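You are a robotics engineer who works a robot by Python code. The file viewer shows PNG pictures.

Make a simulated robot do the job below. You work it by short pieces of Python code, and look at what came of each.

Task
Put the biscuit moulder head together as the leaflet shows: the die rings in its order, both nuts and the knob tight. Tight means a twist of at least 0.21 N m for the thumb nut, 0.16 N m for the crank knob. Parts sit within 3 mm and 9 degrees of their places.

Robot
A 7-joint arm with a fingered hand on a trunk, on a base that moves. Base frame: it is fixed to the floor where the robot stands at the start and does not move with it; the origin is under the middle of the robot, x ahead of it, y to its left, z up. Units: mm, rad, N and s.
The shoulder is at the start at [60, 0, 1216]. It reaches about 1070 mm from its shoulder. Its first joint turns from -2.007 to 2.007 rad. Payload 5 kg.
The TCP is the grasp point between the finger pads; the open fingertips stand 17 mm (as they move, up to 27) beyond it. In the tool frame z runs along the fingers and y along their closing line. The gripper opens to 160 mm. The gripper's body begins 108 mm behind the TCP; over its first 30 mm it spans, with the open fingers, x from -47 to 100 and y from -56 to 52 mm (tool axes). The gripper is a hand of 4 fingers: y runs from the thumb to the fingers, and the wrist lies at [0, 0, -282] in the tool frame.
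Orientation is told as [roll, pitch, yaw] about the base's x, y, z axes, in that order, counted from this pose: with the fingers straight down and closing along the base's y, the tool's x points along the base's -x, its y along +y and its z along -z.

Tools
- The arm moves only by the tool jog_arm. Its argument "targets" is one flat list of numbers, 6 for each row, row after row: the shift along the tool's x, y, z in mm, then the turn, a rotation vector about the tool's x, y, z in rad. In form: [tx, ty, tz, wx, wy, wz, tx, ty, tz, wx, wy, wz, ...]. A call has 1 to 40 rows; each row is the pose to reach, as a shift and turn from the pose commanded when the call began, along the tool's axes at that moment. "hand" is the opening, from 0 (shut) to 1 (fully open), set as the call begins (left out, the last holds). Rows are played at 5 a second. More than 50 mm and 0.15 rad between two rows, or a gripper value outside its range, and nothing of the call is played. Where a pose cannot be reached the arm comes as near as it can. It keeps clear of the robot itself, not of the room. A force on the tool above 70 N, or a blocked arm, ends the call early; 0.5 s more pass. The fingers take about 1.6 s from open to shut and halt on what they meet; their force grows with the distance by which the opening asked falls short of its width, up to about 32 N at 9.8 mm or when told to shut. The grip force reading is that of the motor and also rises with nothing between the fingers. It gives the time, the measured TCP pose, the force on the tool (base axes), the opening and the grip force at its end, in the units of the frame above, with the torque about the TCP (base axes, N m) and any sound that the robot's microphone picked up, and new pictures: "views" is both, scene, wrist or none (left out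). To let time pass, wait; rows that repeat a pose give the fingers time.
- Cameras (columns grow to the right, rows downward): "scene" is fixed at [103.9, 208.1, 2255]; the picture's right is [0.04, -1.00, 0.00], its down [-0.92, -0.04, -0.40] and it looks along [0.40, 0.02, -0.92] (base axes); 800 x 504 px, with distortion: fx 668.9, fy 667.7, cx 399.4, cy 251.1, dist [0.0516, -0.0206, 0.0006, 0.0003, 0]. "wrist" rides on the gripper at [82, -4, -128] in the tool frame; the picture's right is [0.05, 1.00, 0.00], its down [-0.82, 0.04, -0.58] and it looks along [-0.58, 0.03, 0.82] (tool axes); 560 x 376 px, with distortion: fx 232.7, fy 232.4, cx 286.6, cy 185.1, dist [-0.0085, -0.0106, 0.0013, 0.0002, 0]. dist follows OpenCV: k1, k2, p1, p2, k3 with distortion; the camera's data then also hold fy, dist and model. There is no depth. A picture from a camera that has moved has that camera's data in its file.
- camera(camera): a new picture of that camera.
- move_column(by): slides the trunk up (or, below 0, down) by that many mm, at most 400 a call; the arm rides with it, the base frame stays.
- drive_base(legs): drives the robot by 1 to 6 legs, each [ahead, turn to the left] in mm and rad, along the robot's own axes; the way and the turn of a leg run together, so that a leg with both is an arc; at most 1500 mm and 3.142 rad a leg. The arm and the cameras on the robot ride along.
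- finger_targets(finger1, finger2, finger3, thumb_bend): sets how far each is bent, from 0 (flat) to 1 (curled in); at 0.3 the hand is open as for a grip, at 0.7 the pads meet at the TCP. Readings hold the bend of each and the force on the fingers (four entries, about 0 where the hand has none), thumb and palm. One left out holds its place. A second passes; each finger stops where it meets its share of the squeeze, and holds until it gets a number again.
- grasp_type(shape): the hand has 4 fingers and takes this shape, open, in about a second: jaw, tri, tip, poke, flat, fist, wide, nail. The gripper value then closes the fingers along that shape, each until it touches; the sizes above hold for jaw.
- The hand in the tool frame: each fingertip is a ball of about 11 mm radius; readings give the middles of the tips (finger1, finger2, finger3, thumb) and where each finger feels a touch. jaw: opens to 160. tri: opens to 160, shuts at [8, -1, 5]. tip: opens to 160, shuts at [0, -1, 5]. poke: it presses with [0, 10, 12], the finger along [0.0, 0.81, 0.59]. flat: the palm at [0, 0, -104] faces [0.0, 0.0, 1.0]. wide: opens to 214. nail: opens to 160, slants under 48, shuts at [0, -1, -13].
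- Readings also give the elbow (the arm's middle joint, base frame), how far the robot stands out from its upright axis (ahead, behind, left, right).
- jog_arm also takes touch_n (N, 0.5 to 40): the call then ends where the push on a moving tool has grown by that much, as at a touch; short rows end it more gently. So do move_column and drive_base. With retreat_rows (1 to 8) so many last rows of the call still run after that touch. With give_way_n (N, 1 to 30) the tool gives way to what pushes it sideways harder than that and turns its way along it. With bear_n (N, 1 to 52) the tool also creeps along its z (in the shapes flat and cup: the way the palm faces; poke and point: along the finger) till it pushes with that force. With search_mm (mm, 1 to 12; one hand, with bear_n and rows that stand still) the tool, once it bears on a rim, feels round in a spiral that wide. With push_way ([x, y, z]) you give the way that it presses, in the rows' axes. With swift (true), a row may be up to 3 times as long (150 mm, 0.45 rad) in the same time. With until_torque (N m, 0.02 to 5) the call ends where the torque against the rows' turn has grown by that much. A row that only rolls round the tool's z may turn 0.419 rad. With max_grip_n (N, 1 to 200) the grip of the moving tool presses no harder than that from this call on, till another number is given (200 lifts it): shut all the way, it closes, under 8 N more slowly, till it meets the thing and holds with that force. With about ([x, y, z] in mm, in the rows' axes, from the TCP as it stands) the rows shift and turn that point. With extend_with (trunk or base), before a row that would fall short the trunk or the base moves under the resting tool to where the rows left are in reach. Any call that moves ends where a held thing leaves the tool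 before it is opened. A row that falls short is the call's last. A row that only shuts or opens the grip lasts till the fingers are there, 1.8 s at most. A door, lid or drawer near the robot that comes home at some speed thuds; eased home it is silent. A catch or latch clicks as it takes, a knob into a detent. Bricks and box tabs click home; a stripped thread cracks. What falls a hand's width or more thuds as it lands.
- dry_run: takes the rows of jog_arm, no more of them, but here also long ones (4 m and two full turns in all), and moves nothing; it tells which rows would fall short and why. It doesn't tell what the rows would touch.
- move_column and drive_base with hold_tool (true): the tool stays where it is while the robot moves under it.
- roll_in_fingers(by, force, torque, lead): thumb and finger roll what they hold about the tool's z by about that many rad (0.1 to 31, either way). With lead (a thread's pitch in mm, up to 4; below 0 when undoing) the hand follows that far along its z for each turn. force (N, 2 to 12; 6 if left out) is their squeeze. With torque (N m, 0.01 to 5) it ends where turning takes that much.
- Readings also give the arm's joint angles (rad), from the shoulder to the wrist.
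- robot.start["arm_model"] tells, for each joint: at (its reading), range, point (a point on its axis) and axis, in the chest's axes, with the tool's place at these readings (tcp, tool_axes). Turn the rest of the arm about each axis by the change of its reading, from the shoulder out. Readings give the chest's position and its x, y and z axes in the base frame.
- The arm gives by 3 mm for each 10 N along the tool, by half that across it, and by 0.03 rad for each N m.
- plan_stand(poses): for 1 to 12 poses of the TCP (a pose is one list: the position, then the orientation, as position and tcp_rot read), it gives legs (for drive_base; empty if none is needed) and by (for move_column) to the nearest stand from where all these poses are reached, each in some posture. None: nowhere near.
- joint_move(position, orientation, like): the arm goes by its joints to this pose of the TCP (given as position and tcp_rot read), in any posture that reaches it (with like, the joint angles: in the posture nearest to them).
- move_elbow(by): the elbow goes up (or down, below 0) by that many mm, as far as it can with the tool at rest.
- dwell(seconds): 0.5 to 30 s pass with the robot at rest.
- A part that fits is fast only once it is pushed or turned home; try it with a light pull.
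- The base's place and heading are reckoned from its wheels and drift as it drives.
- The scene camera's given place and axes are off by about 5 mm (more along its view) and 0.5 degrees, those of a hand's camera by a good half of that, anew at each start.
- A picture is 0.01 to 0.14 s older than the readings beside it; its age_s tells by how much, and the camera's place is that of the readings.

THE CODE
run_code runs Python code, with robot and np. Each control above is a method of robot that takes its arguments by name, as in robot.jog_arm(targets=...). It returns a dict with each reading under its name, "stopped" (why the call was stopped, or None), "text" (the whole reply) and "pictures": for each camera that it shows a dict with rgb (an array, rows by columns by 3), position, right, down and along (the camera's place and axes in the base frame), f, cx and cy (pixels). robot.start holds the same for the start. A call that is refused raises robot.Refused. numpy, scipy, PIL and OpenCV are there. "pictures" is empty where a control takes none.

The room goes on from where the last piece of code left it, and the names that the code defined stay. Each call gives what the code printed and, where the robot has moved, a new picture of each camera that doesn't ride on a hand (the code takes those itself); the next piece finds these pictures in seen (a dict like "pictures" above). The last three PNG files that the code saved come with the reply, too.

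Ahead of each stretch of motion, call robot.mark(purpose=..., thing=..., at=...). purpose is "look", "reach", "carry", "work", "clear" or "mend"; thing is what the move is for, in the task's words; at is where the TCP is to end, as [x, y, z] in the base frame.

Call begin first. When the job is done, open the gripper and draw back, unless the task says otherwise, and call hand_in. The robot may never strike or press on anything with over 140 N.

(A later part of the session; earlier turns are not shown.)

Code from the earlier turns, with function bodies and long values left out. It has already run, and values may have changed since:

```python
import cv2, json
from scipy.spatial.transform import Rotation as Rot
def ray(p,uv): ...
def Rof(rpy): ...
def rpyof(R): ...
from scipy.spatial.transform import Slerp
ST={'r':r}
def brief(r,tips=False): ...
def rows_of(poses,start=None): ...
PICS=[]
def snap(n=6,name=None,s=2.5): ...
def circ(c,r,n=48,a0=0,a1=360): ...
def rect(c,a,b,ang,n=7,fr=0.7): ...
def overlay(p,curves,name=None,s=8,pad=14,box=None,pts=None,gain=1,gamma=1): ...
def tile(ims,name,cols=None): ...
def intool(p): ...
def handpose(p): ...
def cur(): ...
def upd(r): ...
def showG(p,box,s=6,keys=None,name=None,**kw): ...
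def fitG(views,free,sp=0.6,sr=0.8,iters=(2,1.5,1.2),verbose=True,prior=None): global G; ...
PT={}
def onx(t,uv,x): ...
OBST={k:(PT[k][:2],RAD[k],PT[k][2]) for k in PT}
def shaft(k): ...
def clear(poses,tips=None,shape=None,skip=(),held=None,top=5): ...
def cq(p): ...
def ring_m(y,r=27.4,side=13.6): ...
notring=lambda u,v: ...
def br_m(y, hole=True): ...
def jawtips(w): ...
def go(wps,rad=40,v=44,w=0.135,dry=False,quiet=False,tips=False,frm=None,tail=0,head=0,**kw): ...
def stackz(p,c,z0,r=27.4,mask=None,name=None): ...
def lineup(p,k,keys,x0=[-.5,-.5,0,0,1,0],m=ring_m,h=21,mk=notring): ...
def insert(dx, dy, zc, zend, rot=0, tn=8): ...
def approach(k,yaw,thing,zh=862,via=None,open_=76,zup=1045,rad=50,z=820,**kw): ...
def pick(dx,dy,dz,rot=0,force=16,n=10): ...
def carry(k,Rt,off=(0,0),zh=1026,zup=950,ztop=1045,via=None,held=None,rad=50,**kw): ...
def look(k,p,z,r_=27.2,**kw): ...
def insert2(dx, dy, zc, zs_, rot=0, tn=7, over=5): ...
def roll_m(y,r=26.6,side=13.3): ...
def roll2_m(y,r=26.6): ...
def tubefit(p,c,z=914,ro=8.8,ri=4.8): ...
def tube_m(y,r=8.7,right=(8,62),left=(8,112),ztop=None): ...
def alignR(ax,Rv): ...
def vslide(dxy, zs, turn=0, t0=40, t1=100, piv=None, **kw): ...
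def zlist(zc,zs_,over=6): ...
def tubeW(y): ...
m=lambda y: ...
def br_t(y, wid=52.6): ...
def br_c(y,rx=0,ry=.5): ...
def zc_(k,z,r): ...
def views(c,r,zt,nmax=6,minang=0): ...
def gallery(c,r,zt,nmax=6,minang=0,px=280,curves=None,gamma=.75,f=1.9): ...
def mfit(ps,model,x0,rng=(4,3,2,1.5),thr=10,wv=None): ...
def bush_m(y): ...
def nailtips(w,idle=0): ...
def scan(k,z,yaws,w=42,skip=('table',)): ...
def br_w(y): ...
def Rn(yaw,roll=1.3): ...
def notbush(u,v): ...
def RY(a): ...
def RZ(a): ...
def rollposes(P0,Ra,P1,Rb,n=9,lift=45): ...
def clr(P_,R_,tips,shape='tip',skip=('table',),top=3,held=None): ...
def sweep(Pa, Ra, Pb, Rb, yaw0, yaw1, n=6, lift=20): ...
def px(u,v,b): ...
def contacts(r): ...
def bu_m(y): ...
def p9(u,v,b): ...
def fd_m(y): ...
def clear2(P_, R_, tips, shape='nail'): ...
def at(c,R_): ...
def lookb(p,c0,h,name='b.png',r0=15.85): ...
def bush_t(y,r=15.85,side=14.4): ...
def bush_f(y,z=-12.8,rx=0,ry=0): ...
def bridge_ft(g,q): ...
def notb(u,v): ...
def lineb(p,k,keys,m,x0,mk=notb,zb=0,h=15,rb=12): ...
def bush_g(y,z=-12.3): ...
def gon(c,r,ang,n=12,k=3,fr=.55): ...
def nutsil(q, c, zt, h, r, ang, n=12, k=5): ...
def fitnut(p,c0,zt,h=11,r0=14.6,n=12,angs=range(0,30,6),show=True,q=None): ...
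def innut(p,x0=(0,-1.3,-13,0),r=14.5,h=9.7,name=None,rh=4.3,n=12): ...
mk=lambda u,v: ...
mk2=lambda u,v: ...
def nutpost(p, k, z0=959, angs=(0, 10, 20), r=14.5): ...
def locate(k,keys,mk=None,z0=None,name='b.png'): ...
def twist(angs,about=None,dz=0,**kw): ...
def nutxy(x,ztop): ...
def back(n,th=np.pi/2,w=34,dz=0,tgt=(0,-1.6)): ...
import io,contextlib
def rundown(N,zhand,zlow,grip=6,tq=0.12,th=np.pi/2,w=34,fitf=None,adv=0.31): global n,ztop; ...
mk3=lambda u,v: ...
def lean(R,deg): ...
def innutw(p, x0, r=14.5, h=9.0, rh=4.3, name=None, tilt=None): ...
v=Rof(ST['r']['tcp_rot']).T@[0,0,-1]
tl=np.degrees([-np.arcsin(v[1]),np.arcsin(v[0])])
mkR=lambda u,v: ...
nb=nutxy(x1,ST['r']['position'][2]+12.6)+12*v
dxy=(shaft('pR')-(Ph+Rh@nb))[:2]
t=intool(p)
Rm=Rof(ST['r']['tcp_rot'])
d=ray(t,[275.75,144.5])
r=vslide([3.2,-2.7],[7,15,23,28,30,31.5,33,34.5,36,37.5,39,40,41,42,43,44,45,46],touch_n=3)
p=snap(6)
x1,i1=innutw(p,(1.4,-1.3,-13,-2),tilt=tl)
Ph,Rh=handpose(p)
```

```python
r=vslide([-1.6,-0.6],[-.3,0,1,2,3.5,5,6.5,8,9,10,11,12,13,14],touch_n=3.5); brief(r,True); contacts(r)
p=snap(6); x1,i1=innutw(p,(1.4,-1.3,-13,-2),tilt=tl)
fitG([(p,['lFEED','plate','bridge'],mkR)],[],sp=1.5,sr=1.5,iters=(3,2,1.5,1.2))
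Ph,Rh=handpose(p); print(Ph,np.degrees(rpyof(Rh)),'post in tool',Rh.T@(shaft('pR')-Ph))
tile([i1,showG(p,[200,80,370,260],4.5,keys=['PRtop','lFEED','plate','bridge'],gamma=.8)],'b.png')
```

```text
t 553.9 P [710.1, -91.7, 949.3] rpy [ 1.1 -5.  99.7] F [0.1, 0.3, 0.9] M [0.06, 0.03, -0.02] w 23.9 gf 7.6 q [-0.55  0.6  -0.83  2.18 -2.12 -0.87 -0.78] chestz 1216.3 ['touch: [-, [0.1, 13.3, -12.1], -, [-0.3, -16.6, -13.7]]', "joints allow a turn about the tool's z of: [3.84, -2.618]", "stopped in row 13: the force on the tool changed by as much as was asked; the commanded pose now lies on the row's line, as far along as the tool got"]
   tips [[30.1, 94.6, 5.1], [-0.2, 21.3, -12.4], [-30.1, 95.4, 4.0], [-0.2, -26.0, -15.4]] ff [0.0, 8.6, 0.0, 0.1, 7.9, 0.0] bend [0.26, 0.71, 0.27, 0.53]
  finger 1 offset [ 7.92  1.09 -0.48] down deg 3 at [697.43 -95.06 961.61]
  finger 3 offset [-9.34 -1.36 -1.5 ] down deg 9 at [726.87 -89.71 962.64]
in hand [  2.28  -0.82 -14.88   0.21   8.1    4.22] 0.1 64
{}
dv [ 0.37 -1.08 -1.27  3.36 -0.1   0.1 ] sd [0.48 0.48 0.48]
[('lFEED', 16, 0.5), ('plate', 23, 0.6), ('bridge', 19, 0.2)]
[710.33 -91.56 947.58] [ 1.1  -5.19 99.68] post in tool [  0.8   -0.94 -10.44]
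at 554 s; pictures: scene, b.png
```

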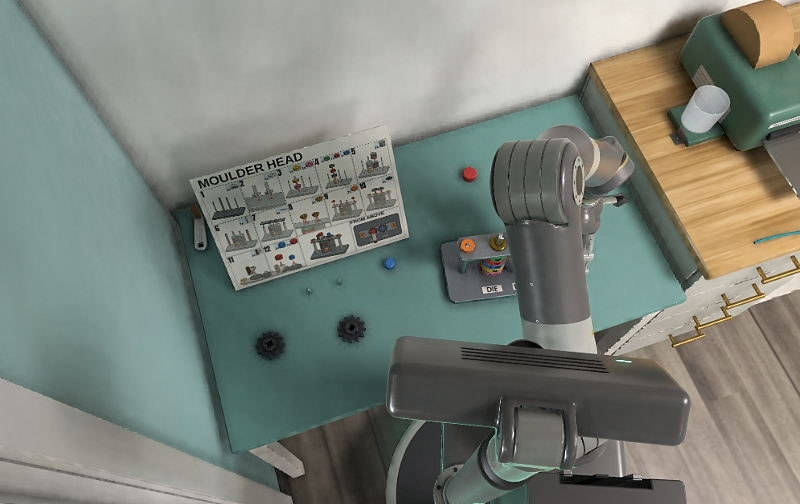

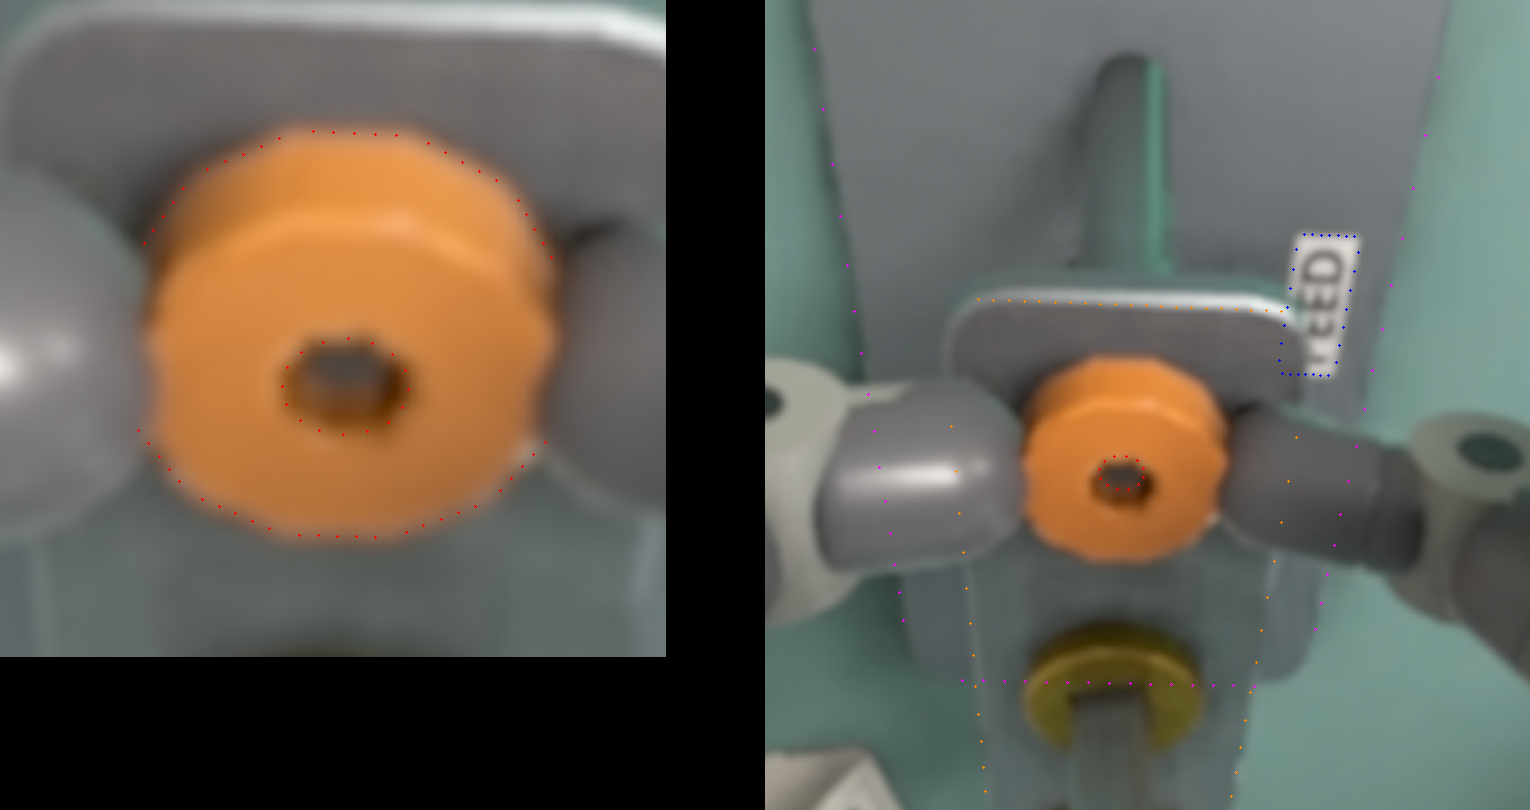

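```python
P,R=cur(); ztop=962.3; n=nutxy(x1,ztop); Cn=(P+R@n)[:2]; print(n,Cn)
Rg=Rn(156,0.5); poses=[(P,R)]; sl=Slerp([0,1],Rot.from_matrix([R,Rg])); o0=n.copy(); o1=np.array([0,-1.6,-15.])
wts=np.r_[.5,np.ones(6),.8,.4]; ss=np.cumsum(wts)/wts.sum()
for s in ss:
    Rs=sl([s])[0].as_matrix(); o=o0*(1-s)+o1*s
    poses.append((np.r_[Cn-(Rs@o)[:2],P[2]+(946.8-P[2])*s],Rs))
print(clear(poses[1:],nailtips(34),'nail',skip=('table','pR','sR','B0','B1'),top=3),clr(poses[-1][0],Rn(60,.5),nailtips(24,2),'nail',skip=('table','pR','sR','B0','B1')))
rows=rows_of(poses); print(robot.dry_run(targets=rows)['text'])
robot.mark(purpose='work',thing='second thumb nut',at=[712,-93,945])
r=robot.jog_arm(targets=rows,hand=34/160); ST['cR']=Rg; upd(r); brief(r,True)
p=snap(4,'a.png',2.5); x1,i1=innut(p,(0,-1.6,r['position'][2]-ztop,0)); n=nutxy(x1,ztop); print(n)
if np.linalg.norm(n[:2]-[0,-1.6])<3.5:
    r,a=twist(np.radians(96)*np.array([0,.15,.4,.65,.88,1]),about=[n[0],n[1],0],dz=0.6,hand=0,max_grip_n=6,until_torque=0.12); brief(r,True); contacts(r)
    p=snap(4); x1,i2=innut(p,(n[0],n[1],r['position'][2]-ztop,0)); ztop-=.3; n=nutxy(x1,ztop); tile([i1,i2],'b.png')
```

```text
[  0.93  -0.82 -13.  ] [711.54 -93.49]
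[('B2', (4.6, 8, 24)), ('bushF', (11.6, 8, 26)), ('B3', (12.1, 8, 26))] [('B2', 10.6, 12), ('B3', 15.4, 18), ('B4', 16.5, 18)]
every row is in reach
fingertips at the last pose, as now bent (base frame): [[699.0, -194.0, 942.0], [703.0, -114.0, 959.0], [645.0, -168.0, 943.0], [722.0, -71.0, 961.0]]
t 556.9 P [710.0, -94.3, 947.6] rpy [  0.4  -0.2 156. ] F [-0.3, 0.3, 1.0] M [0.03, 0.0, -0.04] w 34.3 gf 0.1 q [-0.49  0.53 -0.7   2.21 -2.36 -0.7  -1.62] chestz 1216.4 ["joints allow a turn about the tool's z of: [4.887, -1.745]"]
   tips [[29.8, 125.6, -15.3], [0.2, 26.7, -12.2], [-30.1, 124.1, -15.2], [-0.8, -29.8, -13.7]] ff [0.0, 0.0, 0.0, 0.0, 0.2, 0.0] bend [0.01, 0.67, 0.02, 0.52]
in hand [  1.25  -2.18 -15.38  -2.62   8.98   4.28] 0.19 62
[  0.76  -2.19 -14.7 ]
t 559.2 P [712.2, -92.2, 944.8] rpy [ 0.1  0.6 59.3] F [-2.3, 1.6, -0.1] M [0.01, -0.03, 0.01] w 22.8 gf 6.3 q [-0.72  0.68 -0.97  2.21 -2.04 -0.85 -0.11] chestz 1216.4 ['touch: [-, [-1.1, 13.1, -11.1], -, [1.2, -15.4, -14.0]]', "joints allow a turn about the tool's z of: [3.142, -3.316]"]
   tips [[29.8, 96.1, 4.2], [0.1, 21.0, -11.0], [-29.9, 98.9, 2.5], [0.1, -27.1, -13.9]] ff [0.1, 7.2, 0.0, 0.0, 4.5, 0.0] bend [0.25, 0.7, 0.23, 0.53]
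  finger 1 offset [ 7.41 -3.    0.07] down deg -1 at [701.58 -84.47 955.91]
  finger 3 offset [-10.62   5.03   0.14] down deg -1 at [ 724.93 -100.98  958.78]
in hand [  2.81  -0.95 -17.37  -4.29   8.15   4.24] 0.19 65
at 559 s; pictures: scene, a.png, b.png
```

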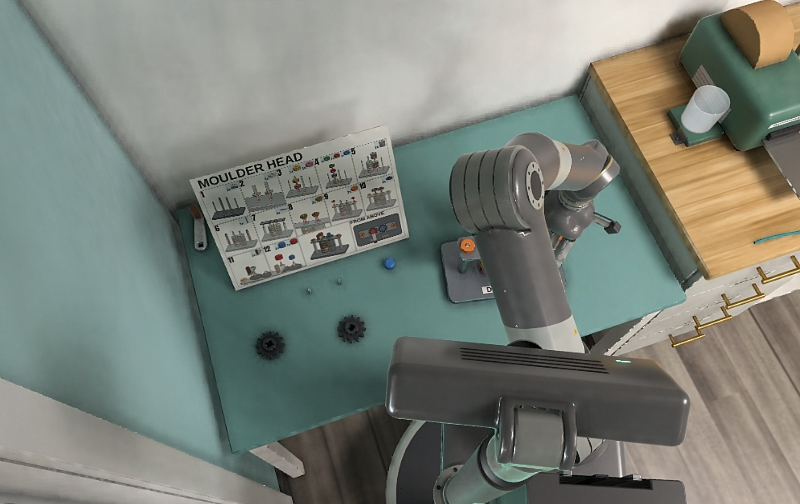

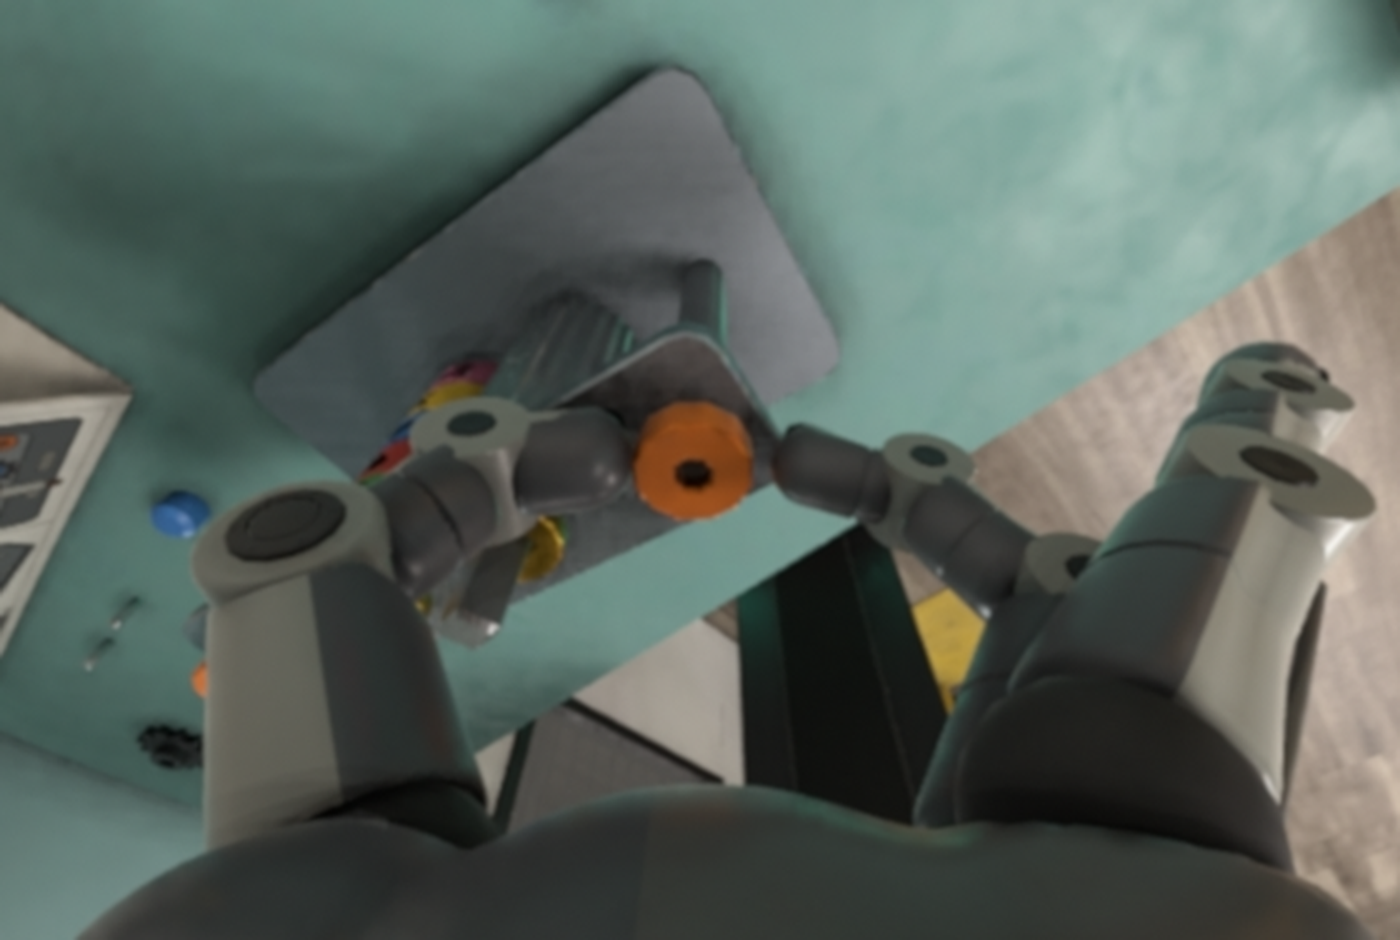

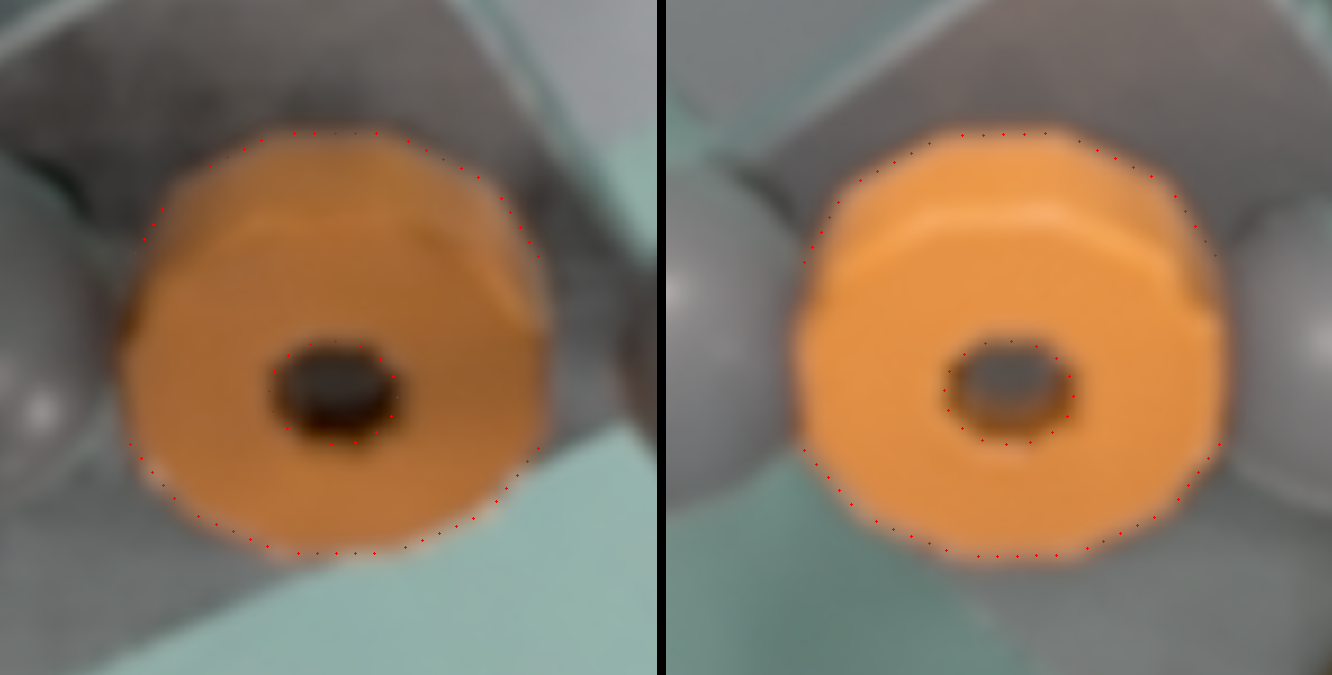

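```python
def rundown(N,zhand,zlow,grip=6,tq=0.12,th=np.pi/2,w=34,fitf=None,adv=0.27,ref=-4.5,fast=[0,.15,.4,.65,.88,1]):
    global n,ztop
    ims=[]; fitf=fitf or innut
    for i in range(N):
        dz=float(np.clip(ST['r']['position'][2]-zhand,-1.2,1.2))*.7
        r,a=back(n,th=th,dz=dz,w=w); s='back %s %.1f %s'%(r['position'],np.degrees(r['tcp_rot'][2]),r['wrist_force'])
        with contextlib.redirect_stdout(io.StringIO()): p=snap(2); x1,_=fitf(p,(0,-1.6,r['position'][2]-ztop,ref))
        n=nutxy(x1,ztop); PICS.pop()
        if r['stopped'] or np.linalg.norm(n[:2]-[0,-1.6])>3.5: print(s,r['stopped'],n); ST['phase']='back'; break
        r,a=twist(th*np.array(fast),about=[n[0],n[1],0],hand=0,max_grip_n=grip,until_torque=tq); ST['phase']='turned'
        ztop=max(ztop-adv*a/(np.pi/2),zlow)
        with contextlib.redirect_stdout(io.StringIO()): p=snap(2); x1,im=fitf(p,(n[0],n[1],r['position'][2]-ztop,ref))
        print(s,np.round(n[:2],1),'| turn',round(a,2),r['position'],round(np.degrees(r['tcp_rot'][2]),1),r['wrist_force'],r['moment'][2],r['gripper_width'],np.round(x1[:4],1),r['stopped'])
        n=nutxy(x1,ztop); ims.append(im)
        if r['stopped'] or r['moment'][2]>=0.085 or abs(x1[3]-ref)>6: contacts(r); break
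    tile([cv2.resize(i,None,fx=.45,fy=.45) for i in ims],'b.png',6); return r
r=rundown(12,945.4,957.2,grip=7)
```

```text
back [709.6, -94.1, 945.1] 149.8 [1.1, -0.2, -0.9] [ 2.  -2.4] | turn 1.57 [709.6, -92.0, 946.0] 59.2 [-2.8, 0.7, -0.4] 0.03 22.8 [  3.5  -1.5 -18.6  -6.4] None
back [712.3, -95.0, 945.5] 150.1 [-1.0, -0.6, 0.6] [ 0.9 -2. ] | turn 1.57 [711.4, -92.3, 946.1] 59.2 [-3.8, -0.2, -0.7] -0.03 23.7 [  2.9  -0.7 -18.3  -6.2] None
back [712.4, -95.0, 943.9] 149.9 [-0.4, 0.5, 0.8] [ 1.6 -1.8] | turn 1.57 [711.7, -91.7, 944.3] 59.1 [-4.6, 1.0, 0.0] 0.03 24.0 [  3.7  -0.3 -19.2  -6.2] None
back [711.5, -94.1, 947.0] 149.9 [-0.6, -0.6, 0.2] [ 0.5 -1.3] | turn 1.57 [710.4, -92.4, 946.7] 59.7 [-0.2, 2.7, -0.1] 0.0 24.1 [  2.6  -0.7 -17.4  -4.4] None
back [711.6, -94.0, 945.2] 150.2 [-0.2, 0.2, 0.3] [ 0.8 -1.2] | turn 1.57 [710.6, -92.3, 946.0] 59.5 [-2.5, 0.9, -0.4] 0.04 24.0 [  2.7  -0.4 -18.3  -4.2] None
back [712.3, -94.6, 945.8] 149.9 [0.0, -0.3, 0.2] [-0.7 -1.5] | turn 1.57 [709.4, -92.4, 944.9] 59.4 [0.8, 0.0, -0.7] 0.03 24.0 [  2.3  -0.9 -17.7  -5.5] None
back [710.3, -94.2, 945.0] 150.0 [0.9, -0.3, 0.3] [ 2.4 -3.1] | turn 1.57 [709.8, -90.4, 944.1] 59.1 [-3.6, -0.2, 0.0] 0.02 23.0 [  3.6  -1.6 -16.3  -4.2] None
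back [712.1, -94.6, 946.8] 149.9 [0.1, 0.4, -0.5] [ 1.7 -1.9] | turn 1.57 [711.0, -91.3, 945.3] 59.2 [-2.6, -0.3, -0.3] -0.02 23.8 [  3.1  -0.7 -16.   -6.2] None
back [713.0, -93.7, 945.4] 149.9 [-0.2, -0.1, -1.9] [ 1.8 -1.5] | turn 1.57 [711.8, -92.4, 947.1] 59.5 [-4.6, 0.2, -0.2] 0.05 24.2 [  3.2  -0.  -15.4  -6.3] None
back [712.4, -94.0, 944.7] 149.9 [-0.7, 0.1, 0.3] [ 0.6 -0.6] | turn 1.57 [709.6, -92.9, 945.0] 59.5 [-3.0, 1.3, 1.2] 0.04 24.5 [  2.3  -0.1 -16.5  -8.7] None
back [711.4, -95.0, 946.3] 149.9 [0.5, -0.2, 0.6] [ 1.5 -2.5] | turn 1.57 [711.6, -92.6, 946.3] 59.4 [-4.8, -0.8, 0.2] 0.06 22.7 [  2.8  -0.8 -14.7  -8.3] None
back [712.3, -94.8, 944.4] 150.0 [0.4, -0.2, 0.5] [ 1.5 -1.5] | turn 1.57 [711.4, -92.6, 944.8] 59.2 [-4.7, -1.1, 0.3] 0.04 24.1 [  2.   -0.2 -15.   -7.7] None
at 616 s; pictures: scene, b.png
```

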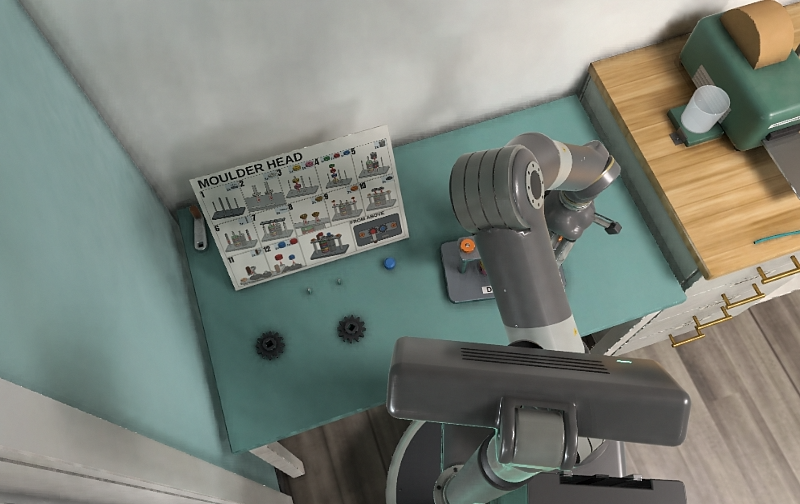

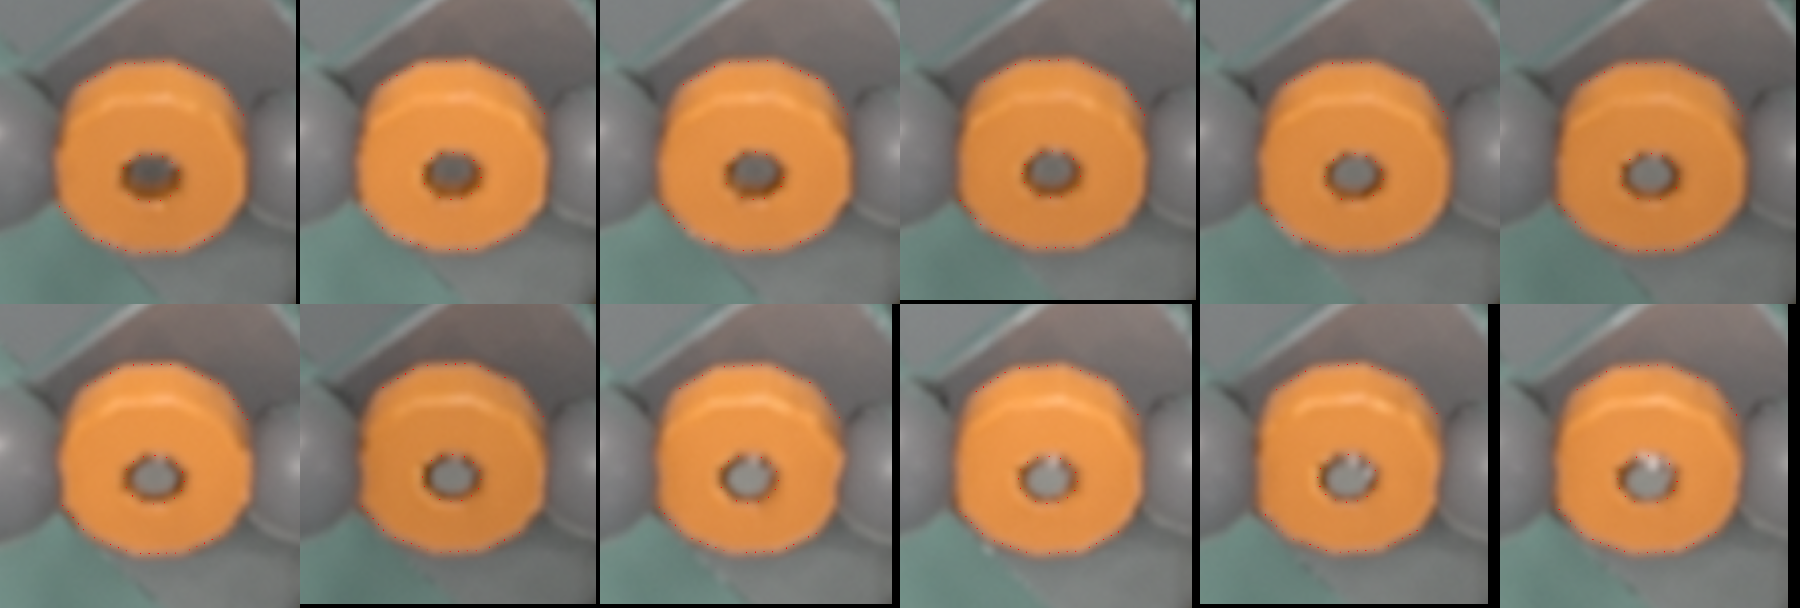

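```python
r=rundown(8,944.2,957.0,grip=11,tq=0.11,ref=-6.5)
```

```text
back [712.3, -94.8, 945.2] 149.9 [-0.2, -1.0, -0.1] [ 0.5 -1.8] | turn 1.57 [710.9, -91.1, 944.3] 59.2 [-3.3, -1.0, 2.7] 0.03 23.1 [  0.7  -0.5 -14.9  -5.4] None
back [711.1, -94.4, 946.0] 149.8 [-0.3, 0.3, 0.1] [ 1.  -1.3] | turn 1.57 [711.8, -91.9, 945.1] 59.5 [-3.6, -0.3, -0.2] 0.0 23.8 [  0.4  -0.3 -12.7  -5.3] None
back [712.0, -94.7, 944.2] 150.0 [-0.3, -1.0, 2.8] [ 1.4 -1.2] | turn 1.57 [712.3, -92.6, 945.0] 59.3 [-3.0, -0.7, -0.6] 0.04 24.5 [  2.    0.2 -13.9 -10.3] None
back [711.3, -92.7, 945.0] 150.1 [0.2, 0.0, 1.4] [ 0.3 -0.6] | turn 1.58 [712.7, -92.5, 944.7] 59.8 [-0.4, 1.7, 0.3] 0.09 24.4 [  2.6  -0.3 -15.5  -6. ] stopped in row 6: the torque grew by the amount asked; the commanded pose is now the measured one
  finger 1 offset [ 7.91 -3.11 -0.34] down deg 2 at [701.83 -84.43 956.84]
  finger 3 offset [-8.93  4.74 -0.16] down deg 1 at [ 726.12 -100.77  959.54]
at 635 s; pictures: scene, b.png
```

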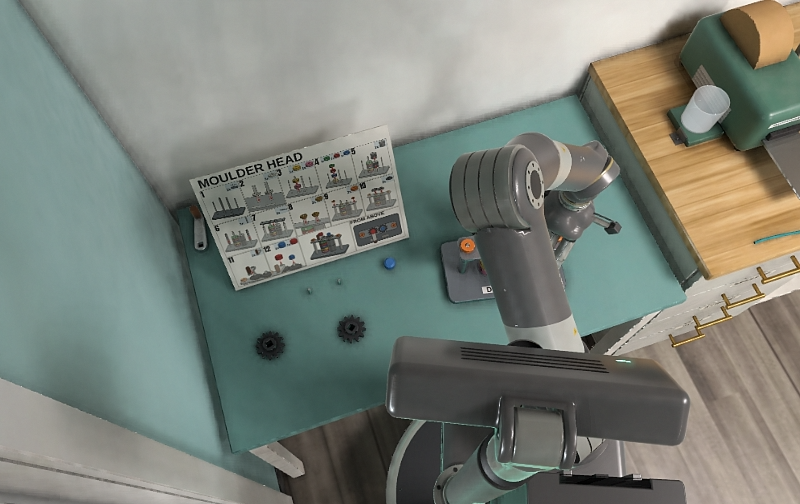

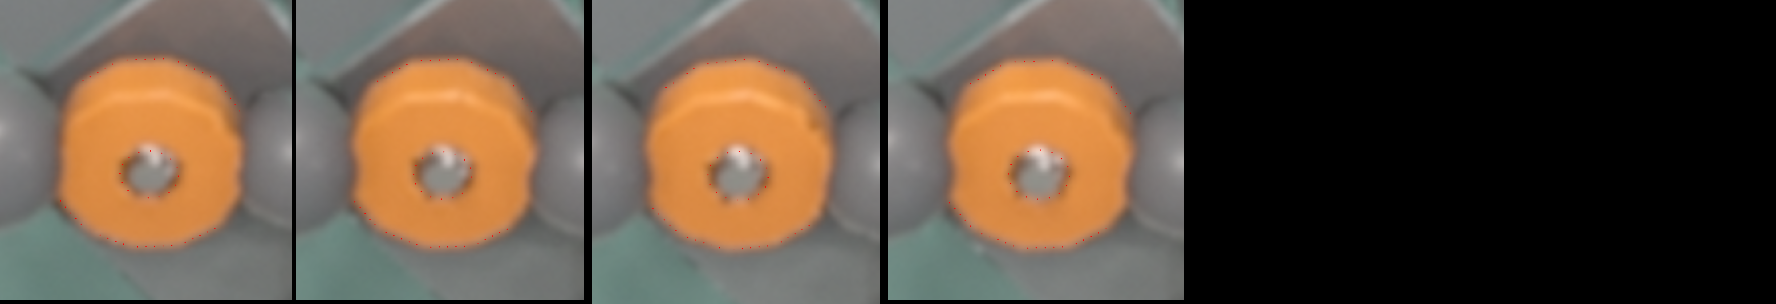

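```python
ztop=957.3; n=nutxy([2.6,-0.3,-15.5],ztop)
r,a=back(n,th=np.radians(129-59.8),dz=0.5); brief(r); contacts(r)
p=snap(3); x1,i1=innut(p,(0,-1.6,r['position'][2]-ztop,3)); n=nutxy(x1,ztop); print(n)
if np.linalg.norm(n[:2]-[0,-1.6])<3 and abs(x1[3]-3)<7:
    r,a=twist([0,0]+list(np.arange(1,13)*0.05),about=[n[0],n[1],0],hand=0,max_grip_n=28,until_torque=0.38); brief(r,True); contacts(r); print(a)
    p=snap(4); x2,i2=innut(p,(n[0],n[1],-12.5,-8)); tile([i1,i2],'b.png')
```

```text
t 637.3 P [711.0, -93.1, 943.4] rpy [  0.2   0.2 129.1] F [1.4, -0.1, 4.0] M [0.08, -0.12, -0.06] w 34.6 gf 0.1 q [-0.57  0.57 -0.78  2.22 -2.25 -0.72 -1.23] chestz 1216.1 ["joints allow a turn about the tool's z of: [4.363, -2.094]"]
in hand [  0.7   -1.54 -12.9    2.3    9.57   3.73] 0.16 62
[  1.42  -1.53 -13.9 ]
t 641.0 P [710.7, -92.1, 944.5] rpy [  0.2   0.6 110. ] F [0.3, 0.3, -0.2] M [-0.01, 0.0, 0.05] w 21.8 gf 27.8 q [-0.62  0.6  -0.85  2.22 -2.19 -0.75 -0.92] chestz 1216.0 ['touch: [-, [0.4, 13.8, -11.9], -, [0.7, -15.9, -14.0]]', "joints allow a turn about the tool's z of: [4.014, -2.443]", 'stopped in row 11: the torque grew by the amount asked; the commanded pose is now the measured one']
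   tips [[29.5, 94.6, 4.0], [-0.1, 19.5, -12.4], [-30.0, 97.4, 4.3], [0.1, -24.9, -14.5]] ff [0.0, 24.9, 0.0, 0.0, 25.3, 0.0] bend [0.27, 0.71, 0.25, 0.54]
  finger 1 offset [ 5.53  1.47 -0.52] down deg 5 at [697.87 -97.06 956.46]
  finger 3 offset [-8.26 -3.64 -0.46] down deg 3 at [725.89 -87.18 958.44]
0.33501589527701364
in hand [  2.7   -0.7  -14.35  -2.76   8.25   4.58] 0.18 53
at 641 s; pictures: scene, b.png
```

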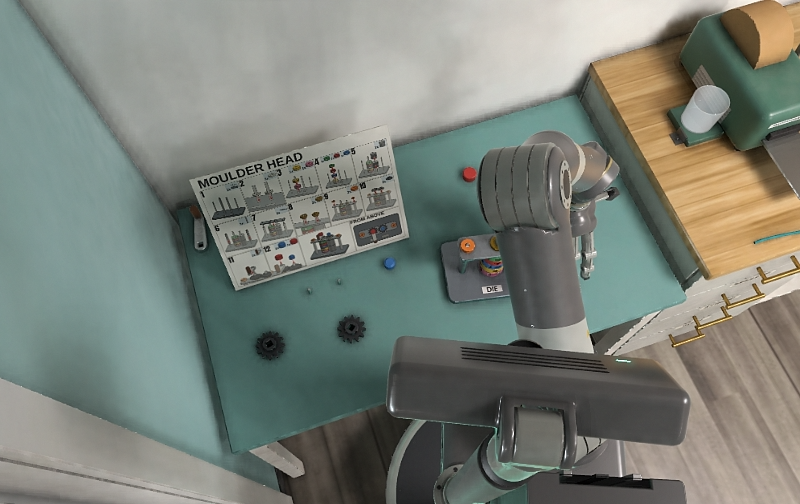

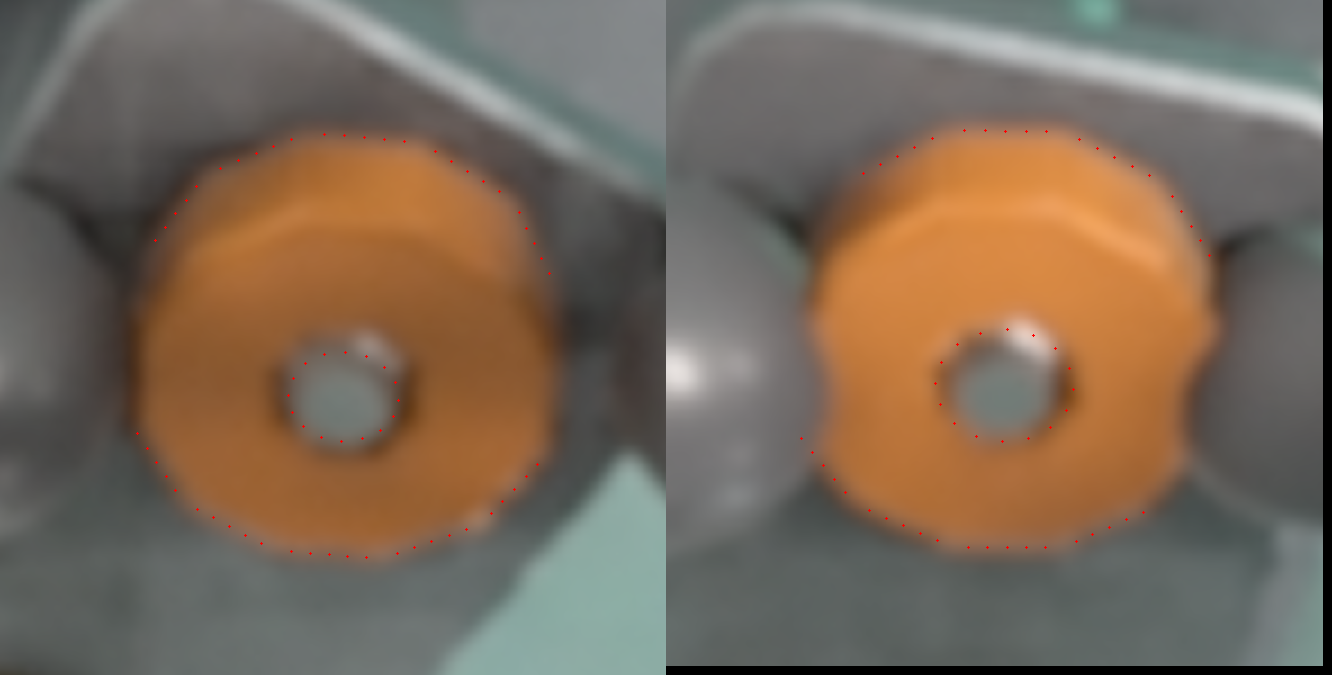

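```python
r,a=twist([.04,.08,.12,.16,.19,.19],about=[1.2,-1.2,0],until_torque=0.38); brief(r,True); contacts(r); print(a)
p=snap(4); x2,i2=innut(p,(1.2,-1.2,-12.5,-9),name='b.png')
```

```text
t 642.9 P [710.7, -91.7, 944.2] rpy [  0.    0.5 101.5] F [-0.4, -0.6, -0.4] M [-0.01, -0.03, 0.05] w 20.0 gf 28.0 q [-0.64  0.61 -0.87  2.22 -2.15 -0.76 -0.8 ] chestz 1216.0 ['touch: [-, [0.0, 12.5, -12.4], -, [1.3, -16.6, -14.8]]', "joints allow a turn about the tool's z of: [3.84, -2.618]", 'stopped in row 5: the torque grew by the amount asked; the commanded pose is now the measured one']
   tips [[29.5, 94.6, 4.0], [0.5, 17.7, -12.6], [-30.0, 97.4, 4.3], [-0.3, -22.6, -15.1]] ff [0.0, 23.6, 0.0, 0.0, 22.8, 0.0] bend [0.27, 0.72, 0.25, 0.55]
  finger 1 offset [ 5.    1.52 -0.2 ] down deg 2 at [698.43 -94.09 956.6 ]
  finger 3 offset [-5.56 -2.76 -0.29] down deg 3 at [727.2  -89.56 959.01]
0.14798977477384936
in hand [  2.28  -0.8  -13.83  -4.51   8.85   4.63] 0.13 53
at 643 s; pictures: scene, b.png
```

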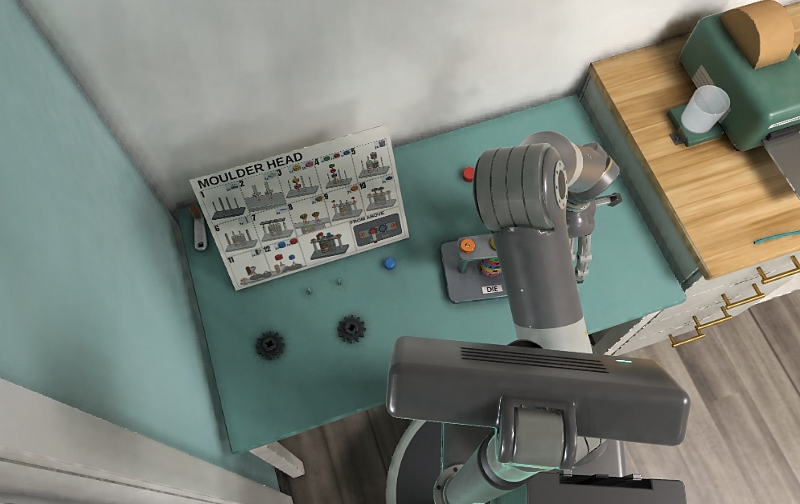

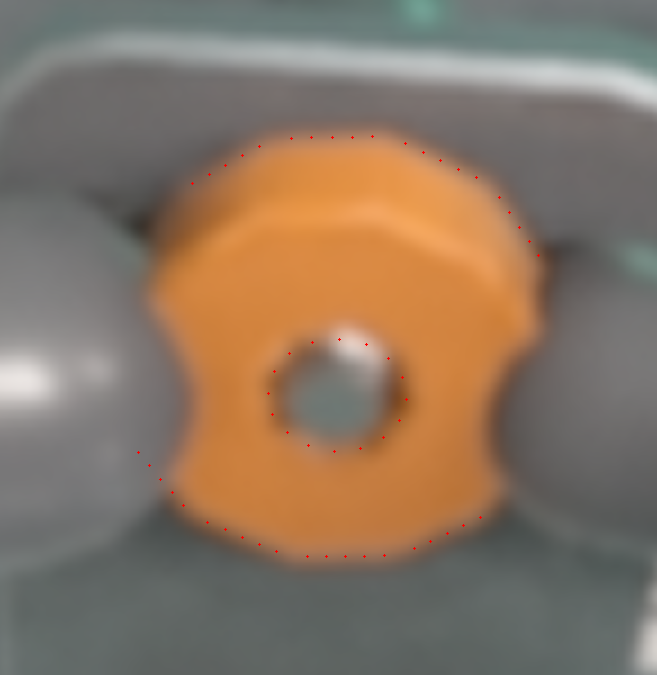

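```python
OBST['nutRf']=(shaft('pR')[:2],15,958)
ims=gallery(PT['gearR'],33,815,nmax=8,px=330,gamma=.5,f=1.5)+gallery(PT['gearL'],33,815,nmax=8,px=330,gamma=.5,f=1.5)
tile(ims,'a.png',4)
```

```text
at 643 s; pictures: a.png
```

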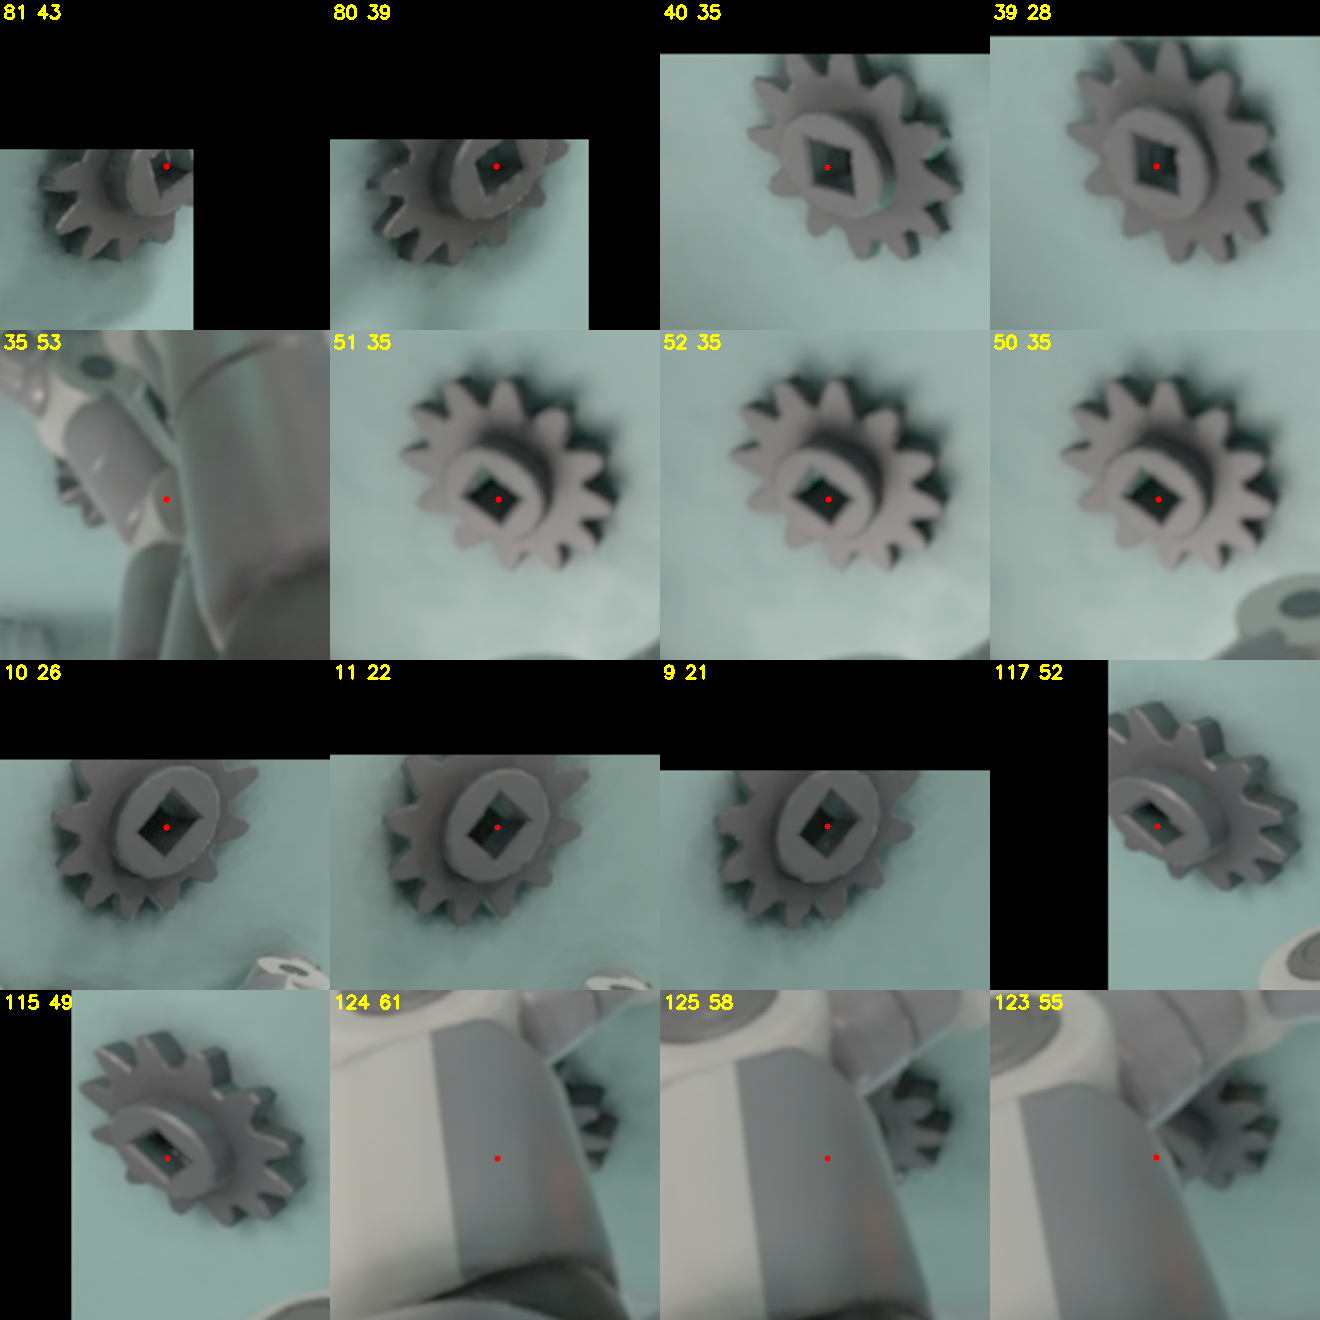

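```python
GE=dict(rt=33.,rr=24.,wt=1.2,wr=4.6,rh=15.,side=13.6,hh=12.)
def teeth(c,ph,g=GE,k=3):
    X=[];T=[]
    for i in range(12):
        a=np.radians(ph+30*i); u=np.array([np.cos(a),np.sin(a),0]); t=np.array([-np.sin(a),np.cos(a),0])
        for sg in (-1,1):
            A=u*g['rr']+sg*t*g['wr']; B=u*g['rt']+sg*t*g['wt']; d=(B-A)/np.linalg.norm(B-A)
            for s in np.linspace(.3,.8,k): X.append(np.array(c)+A+(B-A)*s); T.append(-sg*d)
        X.append(np.array(c)+u*g['rt']); T.append(t)
    return np.array(X),np.array(T)
def gear_curves(c,zh,ang,ph,g=GE):
    return [circ([c[0],c[1],zh],g['rh'],36)[0],rect([c[0],c[1],zh],g['side'],g['side'],ang,5,.8)[0],teeth([c[0],c[1],zh-g['hh']],ph,g)[0]]
ims=[]
for i,k,an in ((39,'gearR',64),(50,'gearR',64),(10,'gearL',20),(115,'gearL',20)):
    q=cq(PICS[i]); c=PT[k]
    x,res,nn=mfit([PICS[i]],lambda y:circ([y[0],y[1],821],y[2],36),[c[0],c[1],15],rng=(3,2,1.5),thr=4); print(i,x,res,nn)
    ims.append(overlay(q,gear_curves(x[:2],821,an,an),None,5.5,pad=8,gamma=.5))
tile(ims,'a.png',2)
```

```text
39 [529.46 338.41  14.7 ] 0.5221925943163288 14
50 [528.73 342.24  13.79] 0.305265464993198 30
10 [482.36 514.29  15.11] 0.5220788263022732 16
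115 [482.72 516.15  15.02] 0.644026316363366 15
at 643 s; pictures: none, as the robot has not moved
```

```python
print([i.shape for i in ims]); tile([cv2.resize(i,None,fx=.9,fy=.9) for i in ims],'c.png',2)
```

```text
[(577, 544, 3), (445, 484, 3), (1017, 929, 3), (577, 638, 3)]
at 643 s; pictures: c.png
```

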